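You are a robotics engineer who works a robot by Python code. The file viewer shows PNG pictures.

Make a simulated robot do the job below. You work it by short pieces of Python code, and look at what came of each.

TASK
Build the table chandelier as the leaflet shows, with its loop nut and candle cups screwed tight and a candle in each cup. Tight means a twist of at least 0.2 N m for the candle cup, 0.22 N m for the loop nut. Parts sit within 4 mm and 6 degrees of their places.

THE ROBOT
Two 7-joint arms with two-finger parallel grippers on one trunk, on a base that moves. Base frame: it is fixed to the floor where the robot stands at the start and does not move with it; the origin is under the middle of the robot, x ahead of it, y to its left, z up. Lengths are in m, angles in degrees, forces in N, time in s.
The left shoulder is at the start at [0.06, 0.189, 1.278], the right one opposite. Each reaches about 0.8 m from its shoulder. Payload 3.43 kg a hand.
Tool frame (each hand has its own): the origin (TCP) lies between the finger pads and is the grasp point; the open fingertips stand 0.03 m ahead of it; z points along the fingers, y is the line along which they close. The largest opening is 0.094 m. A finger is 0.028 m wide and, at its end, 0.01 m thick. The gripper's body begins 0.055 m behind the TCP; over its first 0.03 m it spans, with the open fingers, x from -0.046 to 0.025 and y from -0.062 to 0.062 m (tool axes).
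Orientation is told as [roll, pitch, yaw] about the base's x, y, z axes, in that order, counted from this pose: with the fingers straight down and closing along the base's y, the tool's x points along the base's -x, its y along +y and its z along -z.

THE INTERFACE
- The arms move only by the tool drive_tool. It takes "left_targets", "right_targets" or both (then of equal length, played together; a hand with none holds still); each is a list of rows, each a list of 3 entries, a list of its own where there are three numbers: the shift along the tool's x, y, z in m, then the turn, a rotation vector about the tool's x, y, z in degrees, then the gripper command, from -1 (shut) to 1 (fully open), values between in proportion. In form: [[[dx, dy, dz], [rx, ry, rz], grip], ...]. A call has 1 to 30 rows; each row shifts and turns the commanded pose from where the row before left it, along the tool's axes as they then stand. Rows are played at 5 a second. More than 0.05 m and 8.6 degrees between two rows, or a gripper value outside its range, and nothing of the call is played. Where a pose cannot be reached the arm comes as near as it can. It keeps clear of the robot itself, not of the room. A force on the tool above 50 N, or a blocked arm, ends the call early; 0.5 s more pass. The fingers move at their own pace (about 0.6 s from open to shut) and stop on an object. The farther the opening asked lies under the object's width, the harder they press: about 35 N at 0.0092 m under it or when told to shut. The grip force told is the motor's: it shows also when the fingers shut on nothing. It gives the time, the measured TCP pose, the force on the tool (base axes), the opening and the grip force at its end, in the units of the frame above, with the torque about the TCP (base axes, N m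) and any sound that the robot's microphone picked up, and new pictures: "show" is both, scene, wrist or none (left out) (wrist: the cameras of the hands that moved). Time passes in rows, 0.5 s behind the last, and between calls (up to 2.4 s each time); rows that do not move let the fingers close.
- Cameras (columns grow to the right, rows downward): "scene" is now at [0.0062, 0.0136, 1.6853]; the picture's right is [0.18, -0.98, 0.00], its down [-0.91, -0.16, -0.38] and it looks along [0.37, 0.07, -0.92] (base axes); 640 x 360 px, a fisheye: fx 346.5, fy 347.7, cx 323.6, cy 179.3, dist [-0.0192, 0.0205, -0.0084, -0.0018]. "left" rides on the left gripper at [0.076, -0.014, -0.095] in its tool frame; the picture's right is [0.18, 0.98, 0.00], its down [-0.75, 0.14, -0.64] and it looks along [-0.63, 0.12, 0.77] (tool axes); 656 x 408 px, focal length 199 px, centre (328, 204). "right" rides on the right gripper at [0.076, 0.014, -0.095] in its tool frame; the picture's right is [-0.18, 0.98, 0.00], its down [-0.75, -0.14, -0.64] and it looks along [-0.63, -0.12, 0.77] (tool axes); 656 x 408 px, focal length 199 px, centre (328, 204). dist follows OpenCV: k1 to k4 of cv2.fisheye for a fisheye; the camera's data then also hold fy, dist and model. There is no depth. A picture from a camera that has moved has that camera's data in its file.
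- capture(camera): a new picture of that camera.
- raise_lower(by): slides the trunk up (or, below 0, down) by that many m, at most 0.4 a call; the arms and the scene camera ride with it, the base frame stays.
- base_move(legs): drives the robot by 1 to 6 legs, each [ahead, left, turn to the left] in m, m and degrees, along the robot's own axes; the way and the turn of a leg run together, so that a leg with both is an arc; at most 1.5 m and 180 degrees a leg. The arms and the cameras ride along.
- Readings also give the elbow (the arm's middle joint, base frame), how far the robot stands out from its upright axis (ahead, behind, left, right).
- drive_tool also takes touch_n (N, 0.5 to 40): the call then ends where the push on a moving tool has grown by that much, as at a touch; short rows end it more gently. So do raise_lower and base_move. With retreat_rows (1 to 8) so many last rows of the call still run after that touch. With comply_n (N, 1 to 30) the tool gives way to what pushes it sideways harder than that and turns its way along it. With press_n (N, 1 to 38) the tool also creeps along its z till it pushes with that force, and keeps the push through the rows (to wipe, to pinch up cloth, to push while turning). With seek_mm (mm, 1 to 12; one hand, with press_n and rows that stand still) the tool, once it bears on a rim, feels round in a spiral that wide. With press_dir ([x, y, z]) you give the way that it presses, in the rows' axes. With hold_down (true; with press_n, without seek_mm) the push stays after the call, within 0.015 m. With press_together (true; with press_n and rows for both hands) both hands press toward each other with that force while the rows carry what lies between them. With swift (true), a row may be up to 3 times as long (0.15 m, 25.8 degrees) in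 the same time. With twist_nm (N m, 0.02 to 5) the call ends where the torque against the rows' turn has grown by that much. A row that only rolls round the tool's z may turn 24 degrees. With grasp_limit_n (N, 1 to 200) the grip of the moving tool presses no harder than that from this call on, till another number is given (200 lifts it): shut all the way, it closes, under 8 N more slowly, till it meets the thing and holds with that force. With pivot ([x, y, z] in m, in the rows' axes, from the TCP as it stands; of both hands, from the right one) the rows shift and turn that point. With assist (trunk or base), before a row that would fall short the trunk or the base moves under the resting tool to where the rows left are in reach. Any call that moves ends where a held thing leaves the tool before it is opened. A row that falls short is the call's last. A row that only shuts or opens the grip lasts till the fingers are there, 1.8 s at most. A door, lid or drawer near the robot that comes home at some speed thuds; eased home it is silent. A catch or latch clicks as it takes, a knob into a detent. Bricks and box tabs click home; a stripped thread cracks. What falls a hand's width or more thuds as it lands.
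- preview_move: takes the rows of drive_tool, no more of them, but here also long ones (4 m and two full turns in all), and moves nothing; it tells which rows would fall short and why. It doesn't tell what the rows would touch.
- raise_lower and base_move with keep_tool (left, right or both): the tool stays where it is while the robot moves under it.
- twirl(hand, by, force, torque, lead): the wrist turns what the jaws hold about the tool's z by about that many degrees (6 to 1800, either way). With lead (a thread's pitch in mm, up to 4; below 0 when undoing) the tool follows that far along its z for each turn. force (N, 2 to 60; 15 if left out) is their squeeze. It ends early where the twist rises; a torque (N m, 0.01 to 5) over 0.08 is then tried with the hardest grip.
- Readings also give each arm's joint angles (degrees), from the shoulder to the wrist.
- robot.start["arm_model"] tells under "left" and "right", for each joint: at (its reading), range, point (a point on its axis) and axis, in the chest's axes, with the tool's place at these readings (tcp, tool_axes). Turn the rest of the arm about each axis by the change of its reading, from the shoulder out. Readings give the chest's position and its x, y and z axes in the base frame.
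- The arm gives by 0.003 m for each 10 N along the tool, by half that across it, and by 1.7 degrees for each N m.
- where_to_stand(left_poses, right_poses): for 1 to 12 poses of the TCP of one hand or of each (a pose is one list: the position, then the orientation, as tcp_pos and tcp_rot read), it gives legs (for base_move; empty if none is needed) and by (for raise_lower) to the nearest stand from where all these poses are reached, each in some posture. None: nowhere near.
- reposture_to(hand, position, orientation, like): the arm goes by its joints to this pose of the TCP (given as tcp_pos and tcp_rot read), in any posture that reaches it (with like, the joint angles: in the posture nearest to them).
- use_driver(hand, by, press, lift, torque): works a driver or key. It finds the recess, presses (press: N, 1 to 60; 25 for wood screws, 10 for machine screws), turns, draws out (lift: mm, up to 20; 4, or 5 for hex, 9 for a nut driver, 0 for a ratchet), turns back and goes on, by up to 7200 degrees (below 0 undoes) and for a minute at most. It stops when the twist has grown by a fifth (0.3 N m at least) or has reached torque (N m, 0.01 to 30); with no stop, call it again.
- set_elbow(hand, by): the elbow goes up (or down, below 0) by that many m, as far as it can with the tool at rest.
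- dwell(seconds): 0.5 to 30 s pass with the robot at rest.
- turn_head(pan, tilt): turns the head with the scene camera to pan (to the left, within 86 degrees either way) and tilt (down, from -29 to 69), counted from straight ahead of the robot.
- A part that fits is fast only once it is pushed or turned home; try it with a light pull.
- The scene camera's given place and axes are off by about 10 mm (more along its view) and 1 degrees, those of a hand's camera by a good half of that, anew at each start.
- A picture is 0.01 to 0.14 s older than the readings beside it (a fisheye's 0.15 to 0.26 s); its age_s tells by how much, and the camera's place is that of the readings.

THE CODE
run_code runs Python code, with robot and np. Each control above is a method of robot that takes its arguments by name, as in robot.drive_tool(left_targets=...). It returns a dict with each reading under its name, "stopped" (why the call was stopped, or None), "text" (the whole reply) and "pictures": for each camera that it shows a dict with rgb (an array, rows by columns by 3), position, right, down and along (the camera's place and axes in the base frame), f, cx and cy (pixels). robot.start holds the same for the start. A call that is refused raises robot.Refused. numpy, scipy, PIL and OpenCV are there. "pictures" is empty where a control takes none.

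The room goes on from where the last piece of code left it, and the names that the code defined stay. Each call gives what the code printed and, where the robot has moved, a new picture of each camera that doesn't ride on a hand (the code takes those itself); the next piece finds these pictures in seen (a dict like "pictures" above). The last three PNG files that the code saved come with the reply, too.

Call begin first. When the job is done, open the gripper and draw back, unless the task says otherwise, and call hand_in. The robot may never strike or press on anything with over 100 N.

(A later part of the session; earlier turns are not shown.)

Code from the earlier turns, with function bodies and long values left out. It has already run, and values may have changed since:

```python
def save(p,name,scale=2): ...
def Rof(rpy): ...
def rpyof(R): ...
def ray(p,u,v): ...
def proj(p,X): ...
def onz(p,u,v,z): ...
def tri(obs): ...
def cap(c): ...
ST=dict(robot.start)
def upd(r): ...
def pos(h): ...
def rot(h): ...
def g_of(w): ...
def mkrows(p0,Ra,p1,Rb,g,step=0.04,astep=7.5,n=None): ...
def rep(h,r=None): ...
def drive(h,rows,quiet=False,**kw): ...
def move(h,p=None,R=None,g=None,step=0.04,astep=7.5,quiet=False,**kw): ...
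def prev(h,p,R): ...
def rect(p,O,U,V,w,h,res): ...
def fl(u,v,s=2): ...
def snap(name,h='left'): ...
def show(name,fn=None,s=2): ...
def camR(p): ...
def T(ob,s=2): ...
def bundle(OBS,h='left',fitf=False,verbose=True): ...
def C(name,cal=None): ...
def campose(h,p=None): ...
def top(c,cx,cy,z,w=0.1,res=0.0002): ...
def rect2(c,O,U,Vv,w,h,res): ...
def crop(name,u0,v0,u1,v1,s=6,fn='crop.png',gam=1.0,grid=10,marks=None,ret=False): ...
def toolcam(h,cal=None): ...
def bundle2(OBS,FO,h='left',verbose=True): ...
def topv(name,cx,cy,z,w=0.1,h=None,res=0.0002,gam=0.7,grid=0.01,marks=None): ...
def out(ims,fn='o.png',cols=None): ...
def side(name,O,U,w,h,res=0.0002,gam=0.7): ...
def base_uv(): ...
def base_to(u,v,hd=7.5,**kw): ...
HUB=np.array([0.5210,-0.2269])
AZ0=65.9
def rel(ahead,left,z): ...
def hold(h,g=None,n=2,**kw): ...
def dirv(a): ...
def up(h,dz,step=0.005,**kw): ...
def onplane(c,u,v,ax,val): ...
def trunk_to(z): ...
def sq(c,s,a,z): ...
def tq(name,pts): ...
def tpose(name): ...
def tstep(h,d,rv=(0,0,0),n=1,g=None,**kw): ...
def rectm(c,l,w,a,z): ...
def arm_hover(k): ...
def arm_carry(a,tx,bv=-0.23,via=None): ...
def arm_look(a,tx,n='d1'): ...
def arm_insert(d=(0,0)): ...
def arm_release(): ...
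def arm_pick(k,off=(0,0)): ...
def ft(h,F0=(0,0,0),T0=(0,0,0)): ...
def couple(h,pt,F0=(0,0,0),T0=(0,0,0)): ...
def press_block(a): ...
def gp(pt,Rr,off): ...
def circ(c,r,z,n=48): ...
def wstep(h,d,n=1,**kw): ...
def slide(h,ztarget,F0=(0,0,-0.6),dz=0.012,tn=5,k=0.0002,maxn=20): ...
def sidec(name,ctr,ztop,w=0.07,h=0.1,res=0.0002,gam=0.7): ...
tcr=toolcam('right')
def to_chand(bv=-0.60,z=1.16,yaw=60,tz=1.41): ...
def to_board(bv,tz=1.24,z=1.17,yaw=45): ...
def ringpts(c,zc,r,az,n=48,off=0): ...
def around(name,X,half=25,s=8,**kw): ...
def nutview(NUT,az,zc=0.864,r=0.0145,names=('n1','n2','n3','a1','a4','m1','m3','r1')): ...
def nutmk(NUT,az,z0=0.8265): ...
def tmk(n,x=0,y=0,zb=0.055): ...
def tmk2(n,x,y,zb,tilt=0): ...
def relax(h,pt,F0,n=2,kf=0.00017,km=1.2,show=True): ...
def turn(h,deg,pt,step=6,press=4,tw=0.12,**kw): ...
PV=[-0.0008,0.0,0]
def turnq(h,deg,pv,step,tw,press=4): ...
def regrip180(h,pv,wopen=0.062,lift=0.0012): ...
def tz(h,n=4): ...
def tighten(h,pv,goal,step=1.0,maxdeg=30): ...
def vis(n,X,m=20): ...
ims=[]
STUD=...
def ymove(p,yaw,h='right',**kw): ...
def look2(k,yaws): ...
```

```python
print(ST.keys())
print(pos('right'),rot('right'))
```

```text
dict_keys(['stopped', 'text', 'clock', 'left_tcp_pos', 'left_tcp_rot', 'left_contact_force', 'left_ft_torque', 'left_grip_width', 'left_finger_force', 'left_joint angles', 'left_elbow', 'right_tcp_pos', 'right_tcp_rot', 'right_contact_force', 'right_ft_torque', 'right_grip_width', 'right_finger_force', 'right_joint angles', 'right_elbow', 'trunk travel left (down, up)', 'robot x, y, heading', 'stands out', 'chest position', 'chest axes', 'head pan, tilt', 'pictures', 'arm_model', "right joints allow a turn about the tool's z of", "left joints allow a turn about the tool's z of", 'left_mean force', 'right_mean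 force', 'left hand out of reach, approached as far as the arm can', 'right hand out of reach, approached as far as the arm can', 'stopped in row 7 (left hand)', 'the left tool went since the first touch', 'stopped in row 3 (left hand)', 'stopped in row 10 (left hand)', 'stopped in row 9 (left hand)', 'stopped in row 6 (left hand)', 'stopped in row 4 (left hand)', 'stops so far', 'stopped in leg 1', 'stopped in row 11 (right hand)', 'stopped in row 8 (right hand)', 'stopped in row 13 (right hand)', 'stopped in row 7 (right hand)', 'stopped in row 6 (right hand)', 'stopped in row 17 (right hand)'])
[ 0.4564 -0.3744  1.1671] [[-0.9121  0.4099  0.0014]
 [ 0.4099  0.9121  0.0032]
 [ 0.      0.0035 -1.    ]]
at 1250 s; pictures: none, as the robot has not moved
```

```python
STUD.update(A=np.array([0.5863,-0.0864]),B=np.array([0.3783,-0.1623]),C=np.array([0.4563,-0.3702]),D=np.array([0.6637,-0.2927]))
ims=[]
for k in 'ABCD':
    for j in '01':
        n='s'+k+j
        ims.append(around(n,np.r_[STUD[k],0.95],22,7,gam=0.7,marks=[circ(STUD[k],0.012,0.947),np.r_[STUD[k],0.958]]))
out(ims,'o.png',4)
```

```text
at 1250 s; pictures: o.png
```

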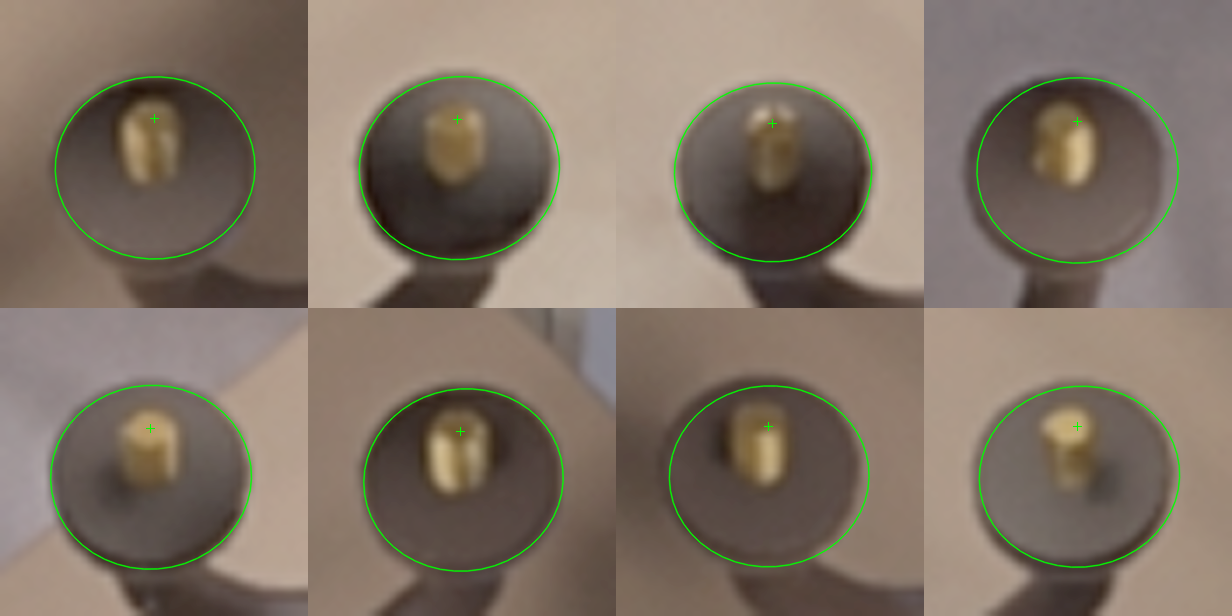

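```python
obs={'sA0':(151,116),'sA1':(456-308,118),'sB0':(771-616,120),'sB1':(1061-924,119),'sC0':(151,427-308),'sC1':(460-308,428-308),'sD0':(757-616,420-308),'sD1':(1068-924,426-308)}
def uncrop(name,X,half,s,px):
    u,v=np.round(proj(C(name),X)).astype(int); u=int(np.clip(u,half,656-half)); v=int(np.clip(v,half,408-half))
    return u-half+(px[0]+0.5)/s, v-half+(px[1]+0.5)/s
ST3={}
for k in 'ABCD':
    o=[(C('s'+k+j),)+uncrop('s'+k+j,np.r_[STUD[k],0.95],22,7,obs['s'+k+j]) for j in '01']
    X,e=tri(o); ST3[k]=X; print(k,X,e,[onz(*a,0.958) for a in o], np.linalg.norm(X[:2]-HUB[:2]))
move('right',[0.42,-0.36,1.20],[0,0,0],quiet=True)
rep('right')
print(rel(0.28,-0.42,1.17),rel(0.31,-0.40,1.17))
```

```text
A [ 0.5865 -0.0863  0.9584] [0.0002, 0.0002] [array([ 0.5867, -0.0863,  0.958 ]), array([ 0.5862, -0.0864,  0.958 ])] 0.15504934217608587
B [ 0.3784 -0.1633  0.9593] [0.0008, 0.0008] [array([ 0.3784, -0.1619,  0.958 ]), array([ 0.3783, -0.1641,  0.958 ])] 0.156107165564654
C [ 0.4565 -0.3702  0.9584] [0.0001, 0.0001] [array([ 0.4563, -0.37  ,  0.958 ]), array([ 0.4566, -0.3704,  0.958 ])] 0.15717004584777863
D [ 0.6636 -0.2931  0.9588] [0.0011, 0.0011] [array([ 0.6643, -0.294 ,  0.958 ]), array([ 0.6629, -0.2921,  0.958 ])] 0.1571937878105866
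right p [ 0.4216 -0.3602  1.1974] rpy [-0.1, 0.5, 0.1] F [-0.4, 0.5, -0.1] T [0.0, 0.01, 0.03] w 0.0942 gf 0.2 | stop: None
[ 0.5648 -0.4315  1.17  ] [ 0.541  -0.4044  1.17  ]
at 1252 s; pictures: scene
```

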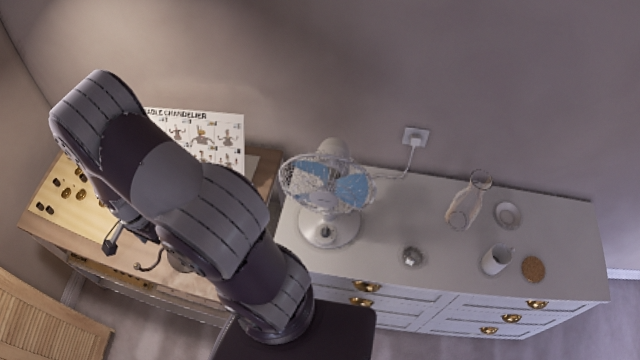

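```python
for k in 'ABCD': STUD[k]=ST3[k][:2].copy()
ZS=0.9585
PAN={1:np.array([0.5631,0.2302]),2:np.array([0.5445,0.380]),3:np.array([0.5198,0.4749]),4:np.array([0.643,0.490])}
to_board(-0.10,tz=1.25,z=1.20,yaw=45)
rep('right')
p=PAN[1]
ymove(np.r_[p+0.0*dirv(45),0.93],45,g=g_of(0.075))
snap('p1a','right')
out([show('p1a') if False else crop('p1a',0,0,656,408,1,ret=True,gam=0.8), topv('p1a',p[0],p[1],0.834,0.08,marks=[circ(p,0.028,0.834)])])
```

```text
base [ 0.0886 -0.0967 98.3   ] None chest z 1.3909
right p [0.4721 0.2517 1.0613] rpy [-0.5, -0.2, 45.2] F [-0.2, 0.1, -0.9] T [-0.01, 0.03, 0.0] w 0.0942 gf 0.0 | stop: None
right p [0.5637 0.2317 0.9269] rpy [-0.2, 0.3, 45.1] F [-0.1, -0.4, 0.3] T [-0.02, 0.03, 0.0] w 0.075 gf 0.1 | stop: None
    right joints allow a turn about the tool's z of: [170.0, -160.0] / stops so far: 1
at 1262 s; pictures: scene, o.png
```

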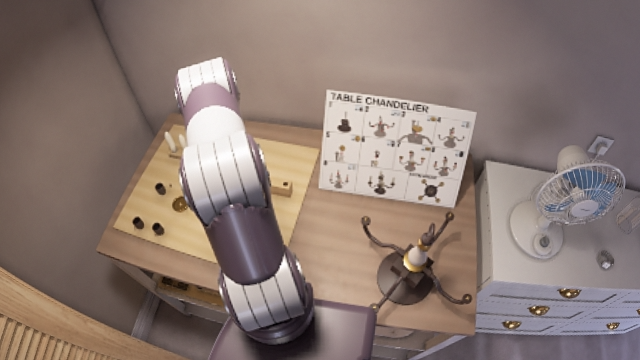

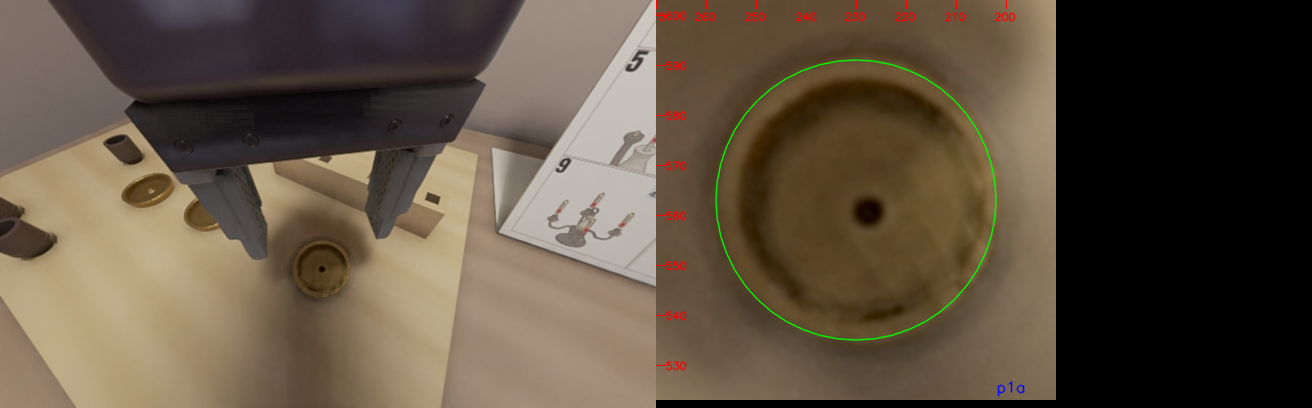

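```python
h='right'
p=np.array([0.5628,0.2295])
move(h,np.r_[p,0.868],[0,0,45],step=0.015)
snap('p1b','right')
r=up(h,-0.014,0.002,touch_n=3)
up(h,0.0012,quiet=True); hold(h,n=2)
snap('p1c','right')
out([crop('p1b',228,130,428,330,3,ret=True,gam=0.8),crop('p1c',228,130,428,330,3,ret=True,gam=0.8)])
```

```text
right p [0.5608 0.2294 0.8701] rpy [0.2, 0.0, 45.2] F [-0.2, 0.5, 0.2] T [0.01, 0.03, 0.0] w 0.075 gf 0.0 | stop: None
    right joints allow a turn about the tool's z of: [180.0, -160.0] / stops so far: 1
right p [0.5624 0.2291 0.859 ] rpy [0.1, 0.0, 45.2] F [0.0, 0.5, 0.5] T [-0.05, -0.02, 0.03] w 0.075 gf 0.1 | stop: stopped in row 7 (right hand): the force on the tool changed by as much as was asked; the commanded pose now lies on the row's line, as far along as the tool got
    right joints allow a turn about the tool's z of: [180.0, -160.0] / stops so far: 1 / stopped in row 7 (right hand): the force on the tool changed by as much as was asked; the commanded pose now lies on the row's line, as far along as the tool got
right p [0.5616 0.2297 0.8591] rpy [0.2, 0.0, 45.2] F [-0.3, 0.8, 0.7] T [0.02, -0.02, -0.01] w 0.075 gf 0.0 | stop: None
    right joints allow a turn about the tool's z of: [180.0, -160.0] / stops so far: 1
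at 1268 s; pictures: scene, o.png
```

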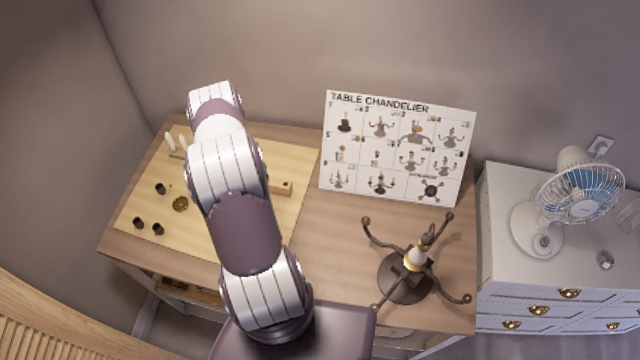

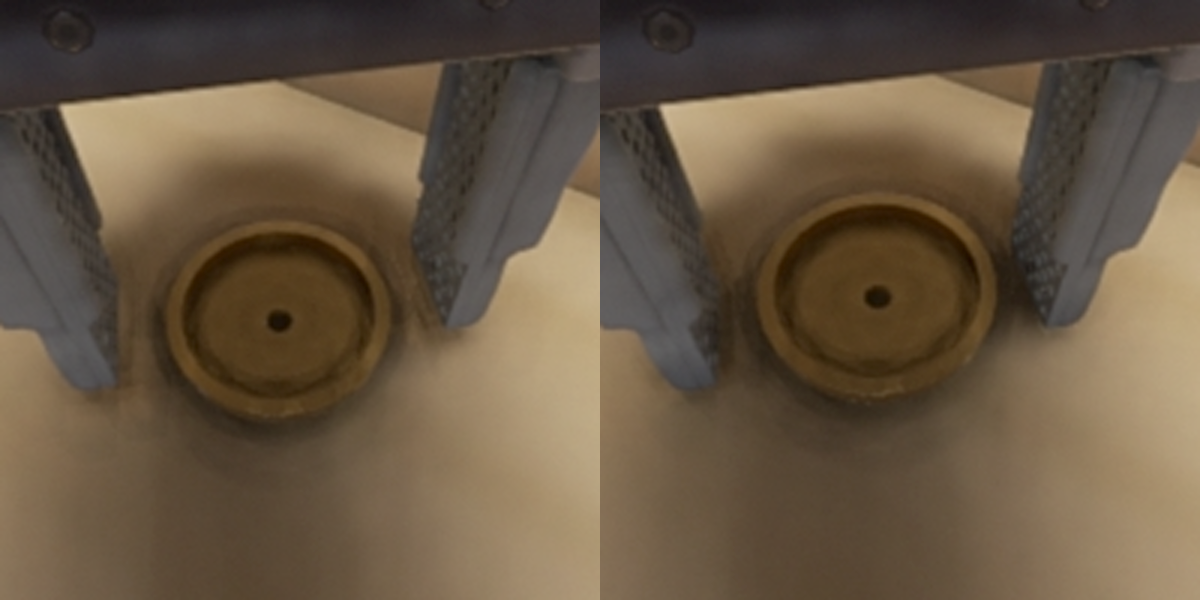

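```python
print(onplane(tcr,228+278.5/3,130+296.5/3,2,0.029))
def tcirc(x,y,r,z,n=48): return np.array([[x+r*np.cos(t),y+r*np.sin(t),z] for t in np.linspace(0,2*np.pi,n+1)])
def tcrop(name,marks,u0=258,v0=160,u1=388,v1=290,s=5,gam=0.7):
    return crop(name,u0,v0,u1,v1,s,ret=True,gam=gam,marks=[tq(name,m) for m in marks])
X=onplane(tcr,228+278.5/3,130+296.5/3,2,0.029)
out([tcrop('p1c',[tcirc(X[0],X[1],0.028,z),tcirc(X[0],X[1],0.0035,0.029)]) for z in (0.023,0.025)])
```

```text
[-0.0013 -0.0003  0.029 ]
at 1268 s; pictures: o.png
```

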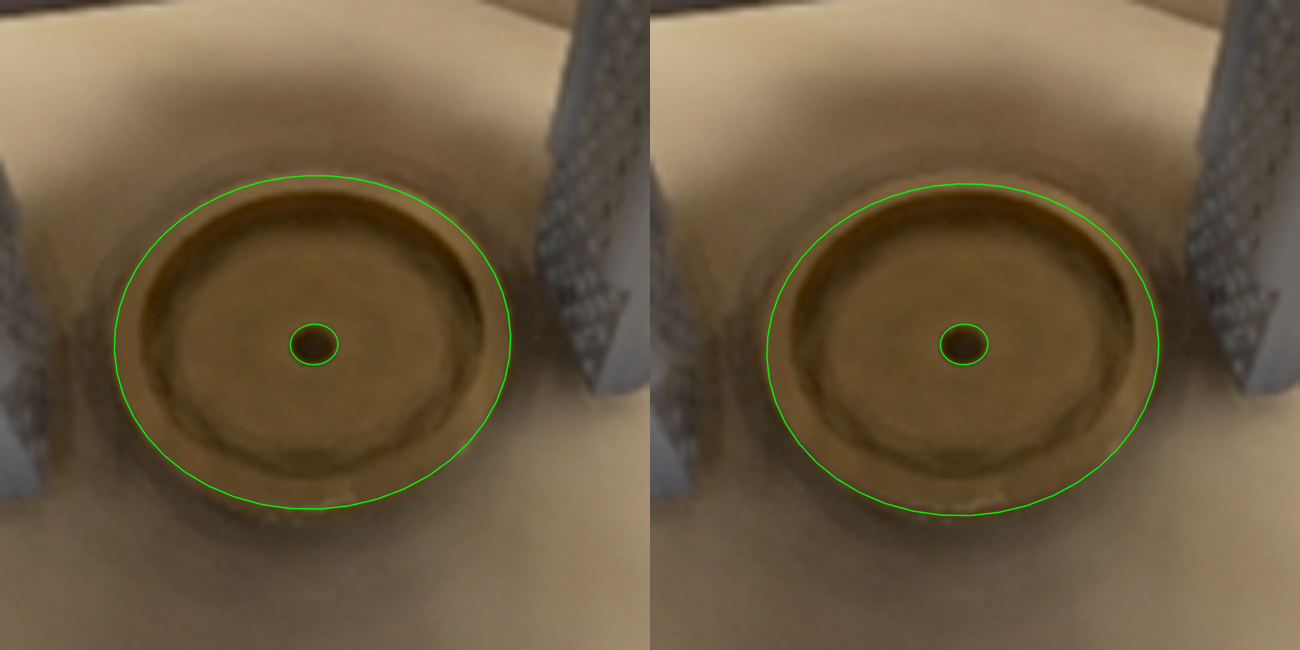

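```python
tstep(h,[-0.001,0,0],quiet=True)
hold(h,g_of(0.062),2,quiet=True)
hold(h,-1,4); hold(h,n=3)
up(h,0.012,0.002); 
up(h,0.03,0.006); hold(h,n=3)
snap('p1d','right')
out([tcrop('p1d',[tcirc(0,0,0.028,0.0225),tcirc(0,0,0.0035,0.029)]),crop('p1d',128,60,528,400,2,ret=True,gam=0.8)])
```

```text
right p [0.5617 0.2312 0.8599] rpy [0.3, 0.1, 44.5] F [0.0, 0.3, 1.3] T [0.03, 0.02, 0.02] w 0.0537 gf 35.1 | stop: None
    right joints allow a turn about the tool's z of: [180.0, -160.0] / stops so far: 1
right p [0.5618 0.2312 0.8599] rpy [0.3, 0.1, 44.5] F [-1.1, 0.6, 0.4] T [-0.03, 0.01, 0.02] w 0.0537 gf 34.8 | stop: None
    right joints allow a turn about the tool's z of: [180.0, -160.0] / stops so far: 1
right p [0.5628 0.2304 0.8708] rpy [0.3, 0.1, 44.5] F [-0.2, -0.6, -0.8] T [-0.02, 0.0, -0.04] w 0.0537 gf 35.0 | stop: None
    right joints allow a turn about the tool's z of: [180.0, -160.0] / stops so far: 1
right p [0.5606 0.2295 0.9011] rpy [0.2, 0.1, 44.5] F [0.3, 0.8, 0.2] T [0.01, 0.03, 0.04] w 0.0537 gf 34.6 | stop: None
    right joints allow a turn about the tool's z of: [180.0, -160.0] / stops so far: 1
right p [0.5607 0.2296 0.9008] rpy [0.3, 0.1, 44.5] F [0.3, 0.6, 0.3] T [0.02, 0.02, 0.01] w 0.0537 gf 35.3 | stop: None
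    right joints allow a turn about the tool's z of: [180.0, -160.0] / stops so far: 1
at 1275 s; pictures: scene, o.png
```

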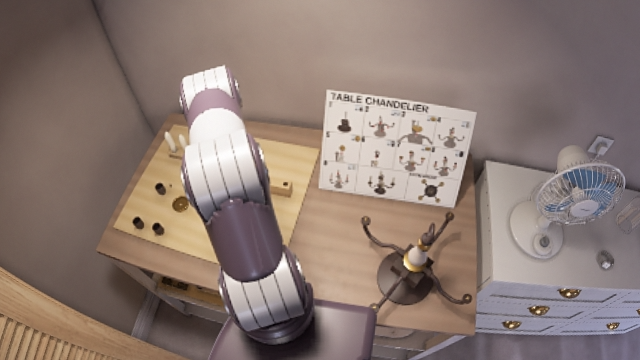

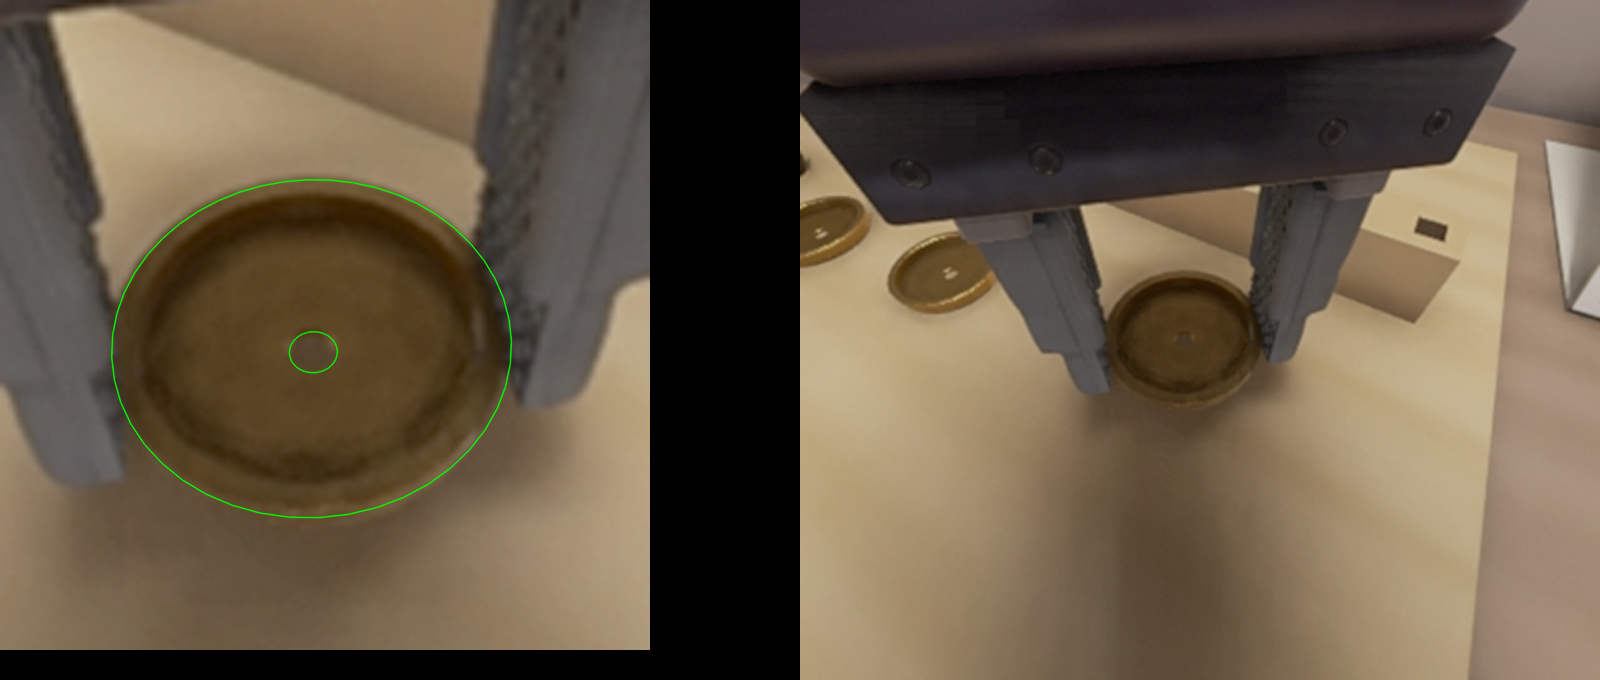

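```python
def chk(h='right'):
    hold(h,n=2,quiet=True); print('grip',ST[h+'_grip_width'],ST[h+'_finger_force'],pos(h),ST[h+'_tcp_rot'])
up(h,0.10,0.02,quiet=True); chk()
trunk_to(1.36); chk()
yaw=-24
tgt=np.r_[STUD['A']+0.040*dirv(yaw),1.06]
ymove(tgt,yaw,step=0.025,quiet=True); chk()
move(h,np.r_[tgt[:2],0.996],[0,0,yaw],step=0.012)
snap('hA','right')
print(ST['right_joint angles'],ST['right_elbow'],ST['chest position'])
out([around('hA',np.r_[STUD['A'],0.953],25,12,gam=0.7,marks=[np.r_[STUD['A'],ZS],circ(STUD['A'],0.012,0.9475)]),crop('hA',178,104,478,404,2,ret=True,gam=0.8)])
```

```text
grip 0.0537 35.0 [0.56   0.2296 1.0017] [0.2, -0.1, 44.5]
grip 0.0537 35.5 [0.5601 0.2293 1.109 ] [0.2, -0.1, 44.5]
grip 0.0537 35.3 [ 0.6262 -0.1005  1.0608] [0.2, -0.1, -23.9]
right p [ 0.6231 -0.104   0.9948] rpy [0.2, 0.0, -23.9] F [-0.4, 0.0, -0.6] T [0.0, 0.01, -0.01] w 0.0537 gf 35.0 | stop: None
    right joints allow a turn about the tool's z of: [160.0, -180.0] / stops so far: 1
[115.2, 42.9, 41.0, 84.2, 0.8, 11.8, 6.0] [0.533, -0.0779, 1.459] [0.0995, -0.085, 1.3583]
at 1287 s; pictures: scene, o.png
```

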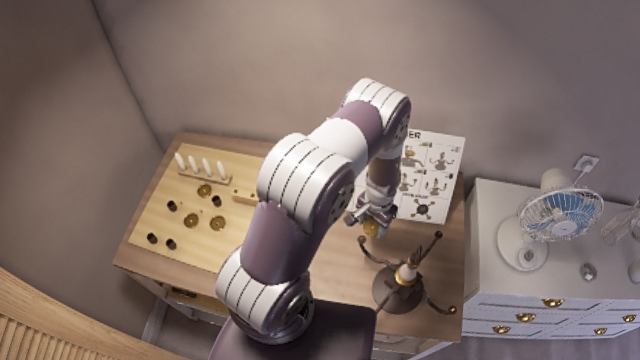

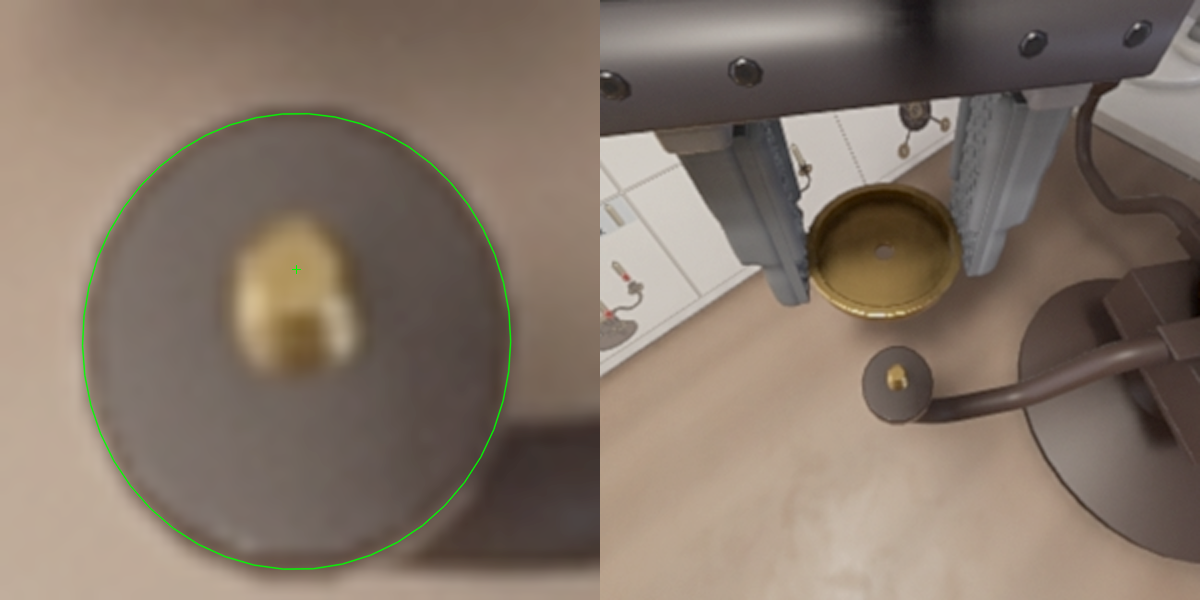

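```python
def tipin(name,X,px,half=25,s=12,z=None):
    "tool-frame place of a point picked in around(name,X)"
    u,v=uncrop(name,X,half,s,px); o,Rt=tpose(name); zt=pos('right')[2]-(ZS if z is None else z)
    Xw=onz(C(name),u,v,(ZS if z is None else z)); a=Rt.T@(Xw-o); print('tip world',Xw,'tool',a); return a,Xw
a,Xw=tipin('hA',np.r_[STUD['A'],0.953],(294,264))
hole=onplane(tcr,178+283.5/2,104+250.5/2,2,0.029); print(hole)
tstep(h,[a[0]-hole[0],a[1]-hole[1],0],n=4)
snap('hA2','right')
r=up(h,-0.022,0.002,touch_n=3)
hold(h,n=3)
snap('hA3','right')
out([tcrop('hA2',[]),tcrop('hA3',[])])
```

```text
tip world [ 0.5867 -0.0864  0.9585] tool [0.0398 0.0028 0.036 ]
[-0.0011  0.0005  0.029 ]
right p [ 0.5872 -0.0839  0.9939] rpy [-0.1, 0.3, -23.8] F [0.5, -0.3, 0.2] T [0.0, -0.01, -0.02] w 0.0537 gf 35.1 | stop: None
    right joints allow a turn about the tool's z of: [160.0, -340.0] / stops so far: 1
right p [ 0.5864 -0.0853  0.9823] rpy [-0.1, 0.3, -23.8] F [0.0, 0.1, 0.7] T [-0.03, -0.01, 0.0] w 0.0537 gf 35.3 | stop: stopped in row 9 (right hand): the force on the tool changed by as much as was asked; the commanded pose now lies on the row's line, as far along as the tool got
    right joints allow a turn about the tool's z of: [320.0, -340.0] / stops so far: 1 / stopped in row 9 (right hand): the force on the tool changed by as much as was asked; the commanded pose now lies on the row's line, as far along as the tool got
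right p [ 0.5864 -0.0852  0.9823] rpy [-0.1, 0.3, -23.8] F [0.1, -0.5, 0.3] T [-0.01, -0.02, -0.04] w 0.0537 gf 34.7 | stop: None
    right joints allow a turn about the tool's z of: [320.0, -340.0] / stops so far: 1
at 1292 s; pictures: scene, o.png
```

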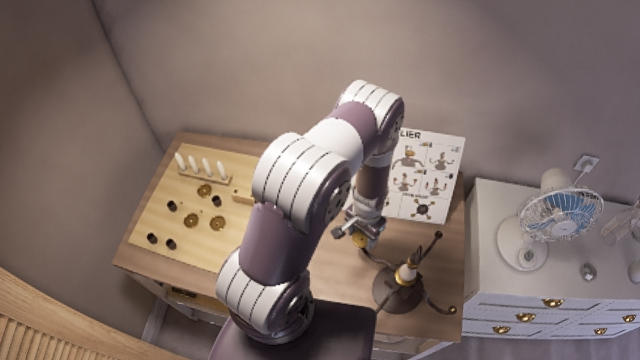

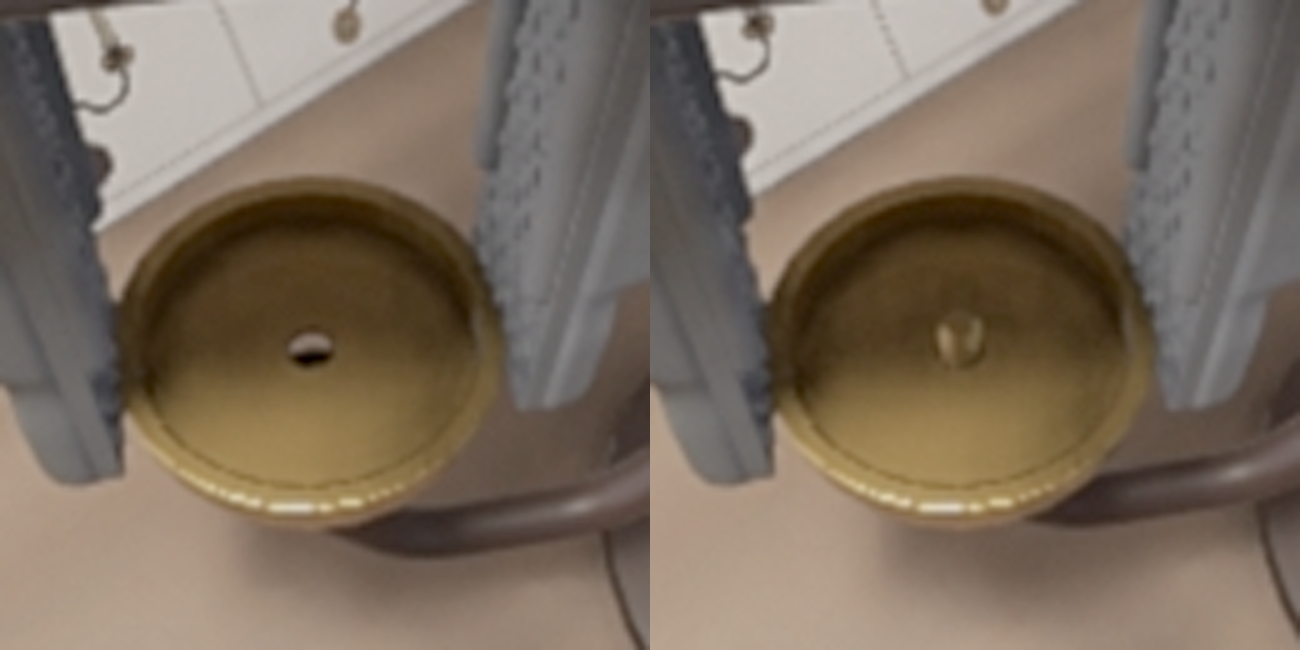

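```python
for i in range(3):
    up(h,-0.001,0.001,quiet=True); hold(h,n=4,quiet=True); print(pos(h),ST['right_contact_force'],ST['right_ft_torque'])
    if ST['right_contact_force'][2]>3: break
snap('hA4','right')
out([tcrop('hA4',[],298,200,348,250,12)])
```

```text
[ 0.5864 -0.0852  0.9822] [-0.9, 0.1, 1.0] [0.01, -0.03, 0.02]
[ 0.5866 -0.0853  0.9818] [0.4, 0.5, 3.8] [0.01, -0.02, -0.02]
at 1295 s; pictures: scene, o.png
```

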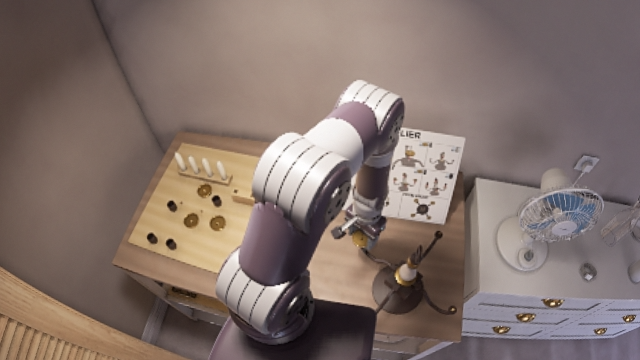

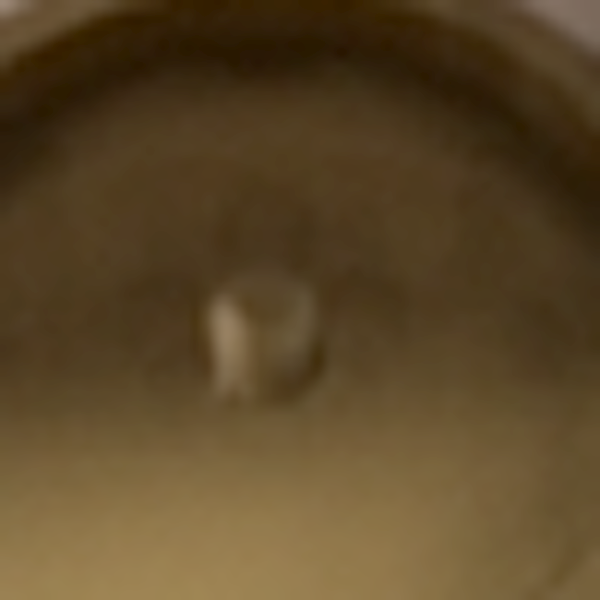

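```python
up(h,0.0008,quiet=True)
hold(h,g_of(0.058),2,quiet=True); hold(h,g_of(0.075),2,quiet=True)
up(h,0.04,0.008,quiet=True)
snap('dA','right')
im1=around('dA',np.r_[STUD['A'],0.955],45,6,gam=0.7,marks=[circ(STUD['A'],0.028,0.959)])
up(h,0.08,0.02,quiet=True)
move(h,rel(0.28,-0.42,1.12),[0,0,45],quiet=True)
base_to(0.088,0.10,97.5); trunk_to(1.25)
p=PAN[2]
ymove(np.r_[p,0.95],45,quiet=True); move(h,np.r_[p,0.90],[0,0,45],step=0.02)
snap('p2a','right')
out([im1,topv('p2a',p[0],p[1],0.8365,0.1,marks=[circ(p,0.028,0.8365)]),crop('p2a',0,0,656,408,1,ret=True,gam=0.8)])
```

```text
base [ 0.0842  0.1004 98.6   ] None chest z 1.3591
right p [0.5463 0.382  0.8958] rpy [-0.2, -0.1, 45.1] F [-0.3, 0.6, 0.0] T [0.0, 0.0, 0.01] w 0.0748 gf 0.1 | stop: None
    right joints allow a turn about the tool's z of: [180.0, -160.0] / stops so far: 1
at 1309 s; pictures: scene, o.png
```

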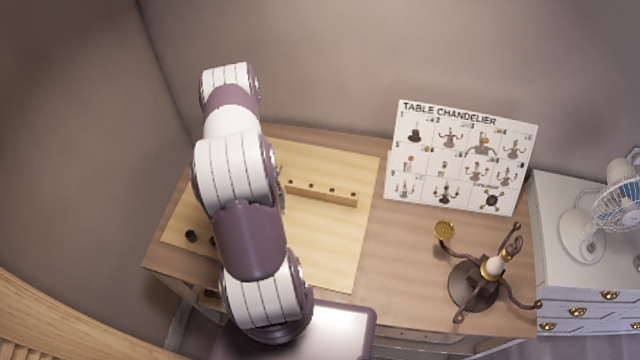

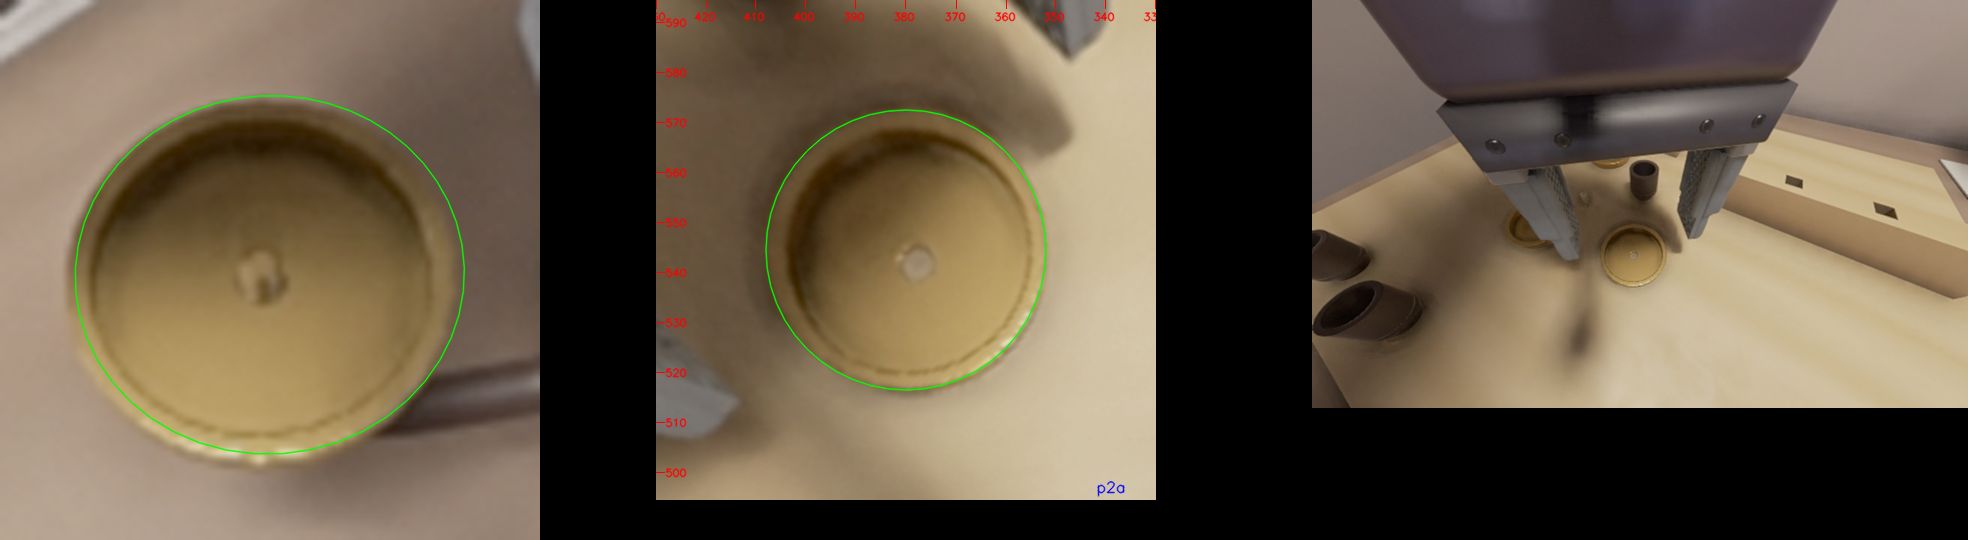

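```python
def pick_pan(p,yaw,name):
    move(h,np.r_[p,0.868],[0,0,yaw],step=0.012,quiet=True)
    r=up(h,-0.014,0.002,touch_n=3,quiet=True); print('touch',pos(h),bool(r['stopped']))
    assert pos(h)[2]<0.862
    up(h,0.0008,quiet=True)
    snap(name+'c','right')
    return tcrop(name+'c',[tcirc(0,0,0.028,0.0225),tcirc(0,0,0.0035,0.029)])
def close_pan(name,d=(0,0)):
    if np.hypot(*d)>0: tstep(h,[d[0],d[1],0],quiet=True)
    hold(h,g_of(0.062),2,quiet=True)
    hold(h,-1,4,quiet=True); hold(h,n=3,quiet=True); rep(h)
    up(h,0.012,0.002,quiet=True); rep(h)
    up(h,0.03,0.006,quiet=True); chk()
    snap(name+'d','right')
    return tcrop(name+'d',[tcirc(0,0,0.028,0.0225),tcirc(0,0,0.0035,0.029)])
out([pick_pan(np.array([0.5442,0.380]),45,'p2')])
```

```text
touch [0.5449 0.3808 0.8582] True
at 1313 s; pictures: scene, o.png
```

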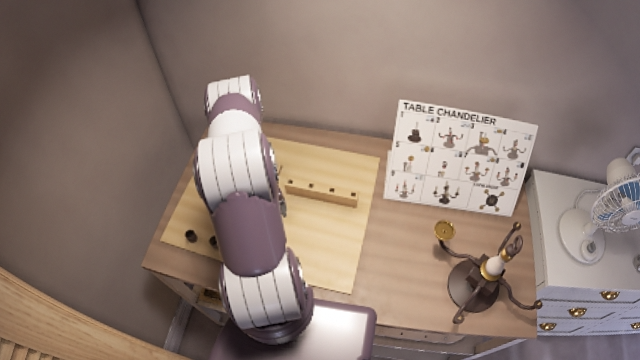

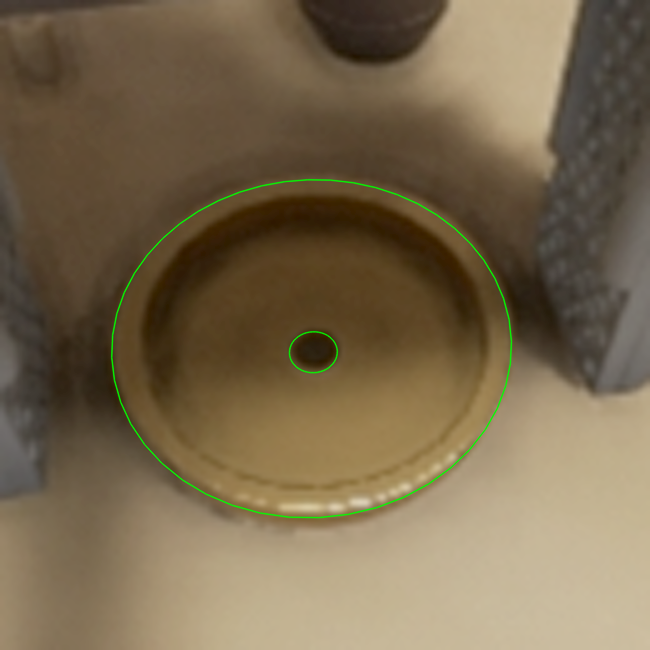

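```python
out([close_pan('p2')])
```

```text
right p [0.5437 0.3793 0.8586] rpy [-0.2, 0.0, 44.6] F [0.1, 0.1, -0.1] T [-0.02, -0.01, -0.03] w 0.0542 gf 35.3 | stop: None
right p [0.545  0.3805 0.8709] rpy [-0.2, -0.1, 44.6] F [0.6, -0.2, -0.2] T [-0.03, -0.01, -0.03] w 0.0542 gf 35.2 | stop: None
grip 0.0542 35.1 [0.5444 0.3789 0.9008] [-0.2, -0.1, 44.6]
at 1320 s; pictures: scene, o.png
```

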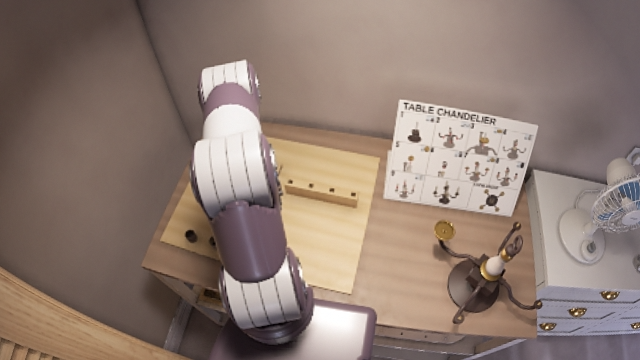

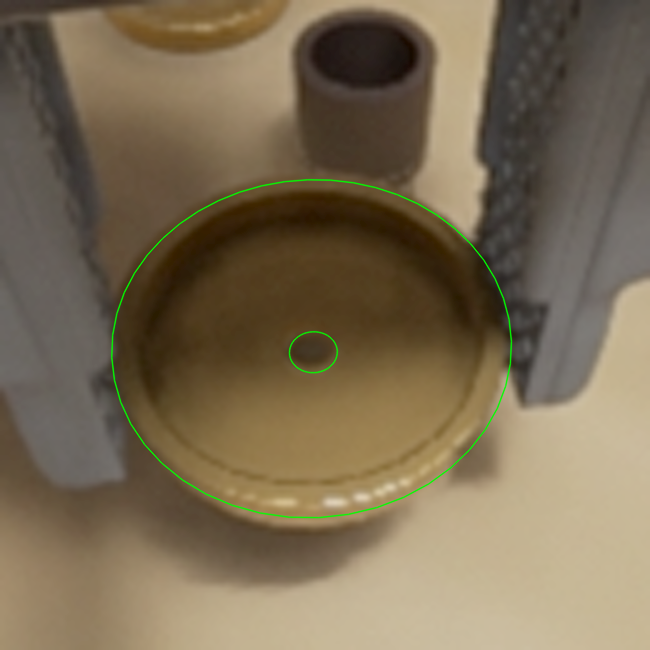

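```python
def carry(k,bv,yaw,zh,off=0.040,ztrav=1.21,name=None):
    w0=ST['right_grip_width']
    def ok():
        chk(); assert abs(ST['right_grip_width']-w0)<0.002 and ST['right_finger_force']>5
    if pos(h)[2]<1.03: up(h,1.03-pos(h)[2],0.02,quiet=True)
    ok(); trunk_to(1.40)
    move(h,rel(0.31,-0.40,ztrav),[0,0,45],step=0.03,quiet=True); ok()
    r=base_to(0.086,bv,97.5); assert not r['stopped']; ok()
    t=STUD[k]+off*dirv(yaw)
    ymove(np.r_[t,ztrav],yaw,step=0.03,quiet=True)
    move(h,np.r_[t,zh+0.04],[0,0,yaw],step=0.025,quiet=True); ok()
    move(h,np.r_[t,zh],[0,0,yaw],step=0.012)
    print(ST['right_joint angles'],ST['right_elbow'],ST['chest position'])
def hview(k,name):
    snap(name,'right')
    out([around(name,np.r_[STUD[k],0.953],25,12,gam=0.7,marks=[np.r_[STUD[k],ZS],circ(STUD[k],0.012,0.948)]),tcrop(name,[tcirc(0,0,0.028,0.0225),tcirc(0,0,0.0035,0.029)])])
carry('B',-0.60,66,0.997); hview('B','hB')
```

```text
grip 0.0542 35.0 [0.5449 0.3794 1.0306] [-0.2, -0.1, 44.6]
grip 0.0542 34.9 [0.4181 0.4765 1.2119] [0.0, 0.0, 45.1]
base [ 0.0873 -0.5995 97.2   ] None chest z 1.399
grip 0.0542 35.2 [ 0.5147 -0.2194  1.2097] [0.1, 0.1, 44.1]
grip 0.0542 35.0 [ 0.398  -0.1253  1.0385] [-0.2, 0.1, 65.8]
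right p [ 0.3954 -0.128   0.9971] rpy [0.3, 0.0, 66.4] F [0.2, 0.4, -0.1] T [-0.01, 0.0, 0.01] w 0.0542 gf 34.9 | stop: None
    right joints allow a turn about the tool's z of: [150.0, -180.0] / stops so far: 1
[15.7, 52.1, 38.9, 77.2, 0.9, 11.7, 14.4] [0.385, -0.2156, 1.4586] [0.162, -0.5803, 1.3991]
at 1338 s; pictures: scene, o.png
```

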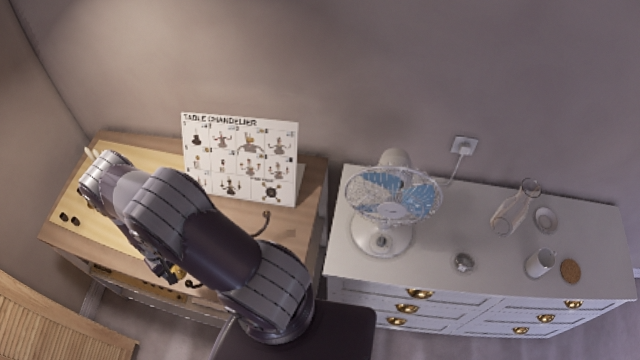

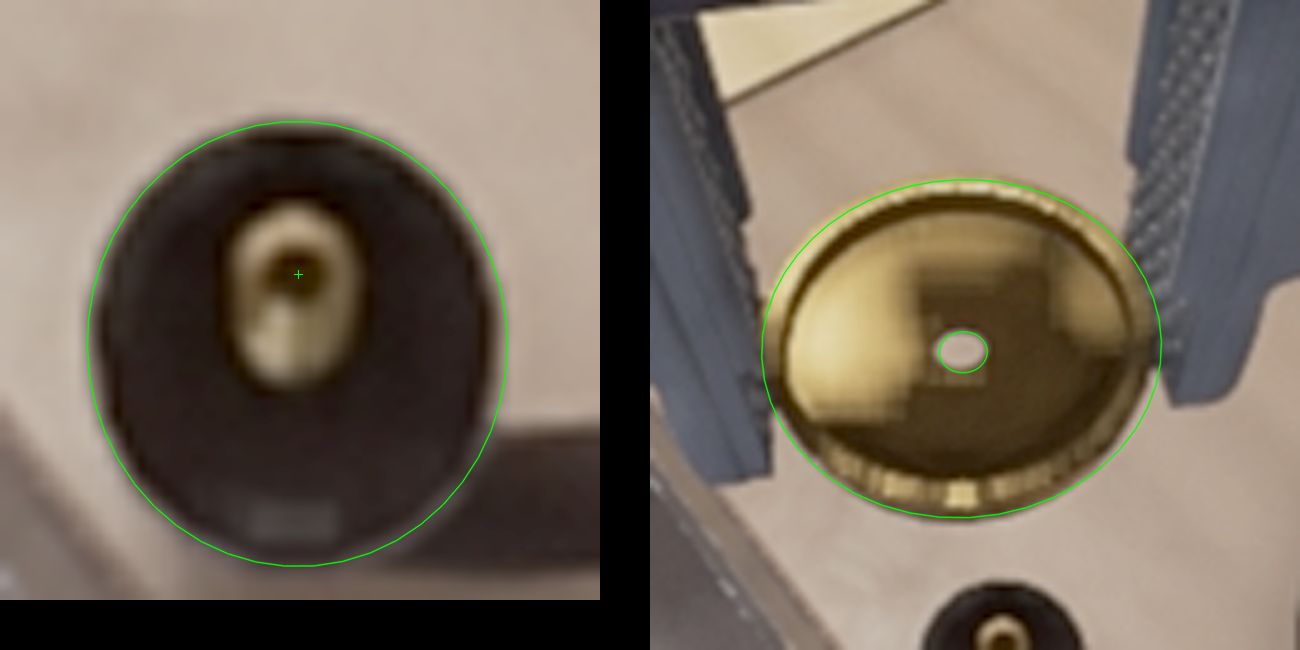

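```python
def put_pan(k,name,px,hpx):
    a,Xw=tipin(name,np.r_[STUD[k],0.953],px)
    hole=onplane(tcr,258+(hpx[0]+.5)/5,160+(hpx[1]+.5)/5,2,0.030); print(hole)
    tstep(h,[a[0]-hole[0],a[1]-hole[1],0],n=4,quiet=True)
    r=up(h,-0.022,0.002,touch_n=3,quiet=True); hold(h,n=3,quiet=True); rep(h)
    for i in range(3):
        up(h,-0.001,0.001,quiet=True); hold(h,n=4,quiet=True); print(pos(h),ST['right_contact_force'],ST['right_ft_torque'])
        if ST['right_contact_force'][2]>2.5: break
    snap(name+'4','right'); out([tcrop(name+'4',[])])
put_pan('B','hB',(296,268),(312,349))
```

```text
tip world [ 0.3785 -0.163   0.9585] tool [0.0384 0.0011 0.0385]
[-0.0011 -0.      0.03  ]
right p [ 0.3782 -0.1627  0.9818] rpy [0.3, 0.0, 66.4] F [0.4, -0.6, -0.6] T [-0.04, -0.05, 0.0] w 0.0542 gf 34.9 | stop: None
[ 0.3781 -0.1631  0.9817] [0.8, 0.1, 1.2] [0.0, -0.02, 0.02]
[ 0.3779 -0.1638  0.9809] [-0.6, 0.8, 3.5] [0.02, -0.02, -0.02]
at 1346 s; pictures: scene, o.png
```

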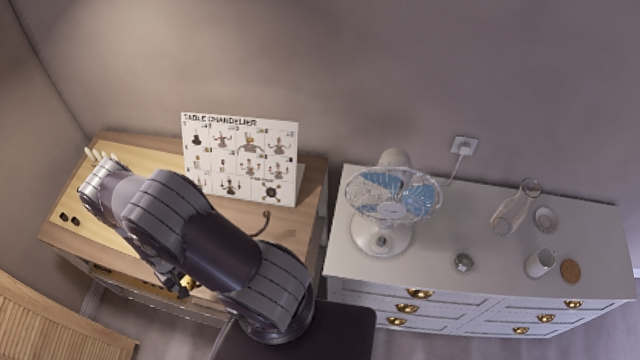

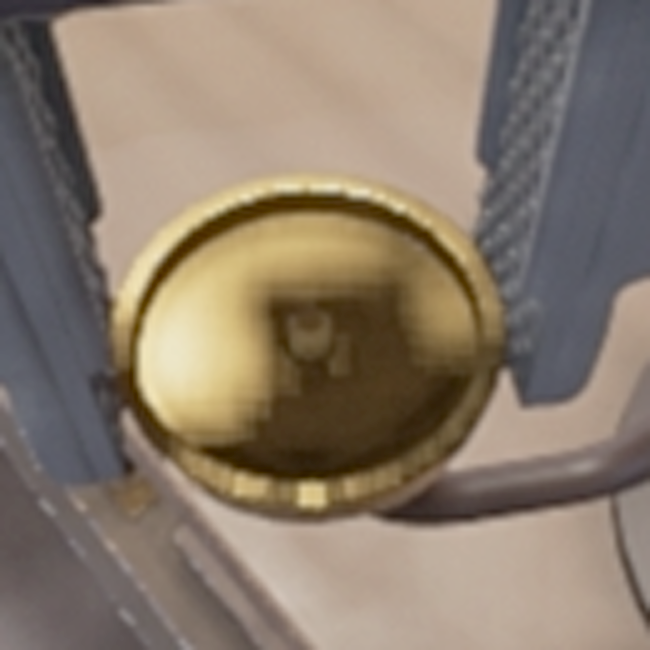

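```python
def release_pan(k):
    up(h,0.0008,quiet=True)
    hold(h,g_of(0.058),2,quiet=True); hold(h,g_of(0.075),2,quiet=True)
    up(h,0.04,0.008,quiet=True)
    snap('d'+k,'right')
    im=around('d'+k,np.r_[STUD[k],0.955],45,6,gam=0.7,marks=[circ(STUD[k],0.028,0.958)])
    up(h,1.21-pos(h)[2],0.03,quiet=True)
    return im
def go_board(p,yaw,bv=0.10,tz=1.25,z=0.90,ztrav=1.21):
    move(h,rel(0.28,-0.42,ztrav),[0,0,45],quiet=True)
    r=base_to(0.088,bv,97.5); assert not r['stopped']
    trunk_to(tz)
    ymove(np.r_[p,max(1.0,z)],yaw,quiet=True); move(h,np.r_[p,z],[0,0,yaw],step=0.02)
im1=release_pan('B')
p=PAN[3]; go_board(p,20)
snap('p3a','right')
out([im1,topv('p3a',p[0],p[1],0.8365,0.1,marks=[circ(p,0.028,0.8365)]),crop('p3a',0,0,656,408,1,ret=True,gam=0.8)])
```

```text
base [ 0.0881  0.0853 97.1   ] None chest z 1.399
right p [0.5211 0.474  0.9019] rpy [0.1, -0.1, 20.1] F [0.1, -0.3, 0.5] T [0.02, -0.02, 0.03] w 0.0749 gf 0.0 | stop: None
    right joints allow a turn about the tool's z of: [140.0, -200.0] / stops so far: 1
at 1363 s; pictures: scene, o.png
```

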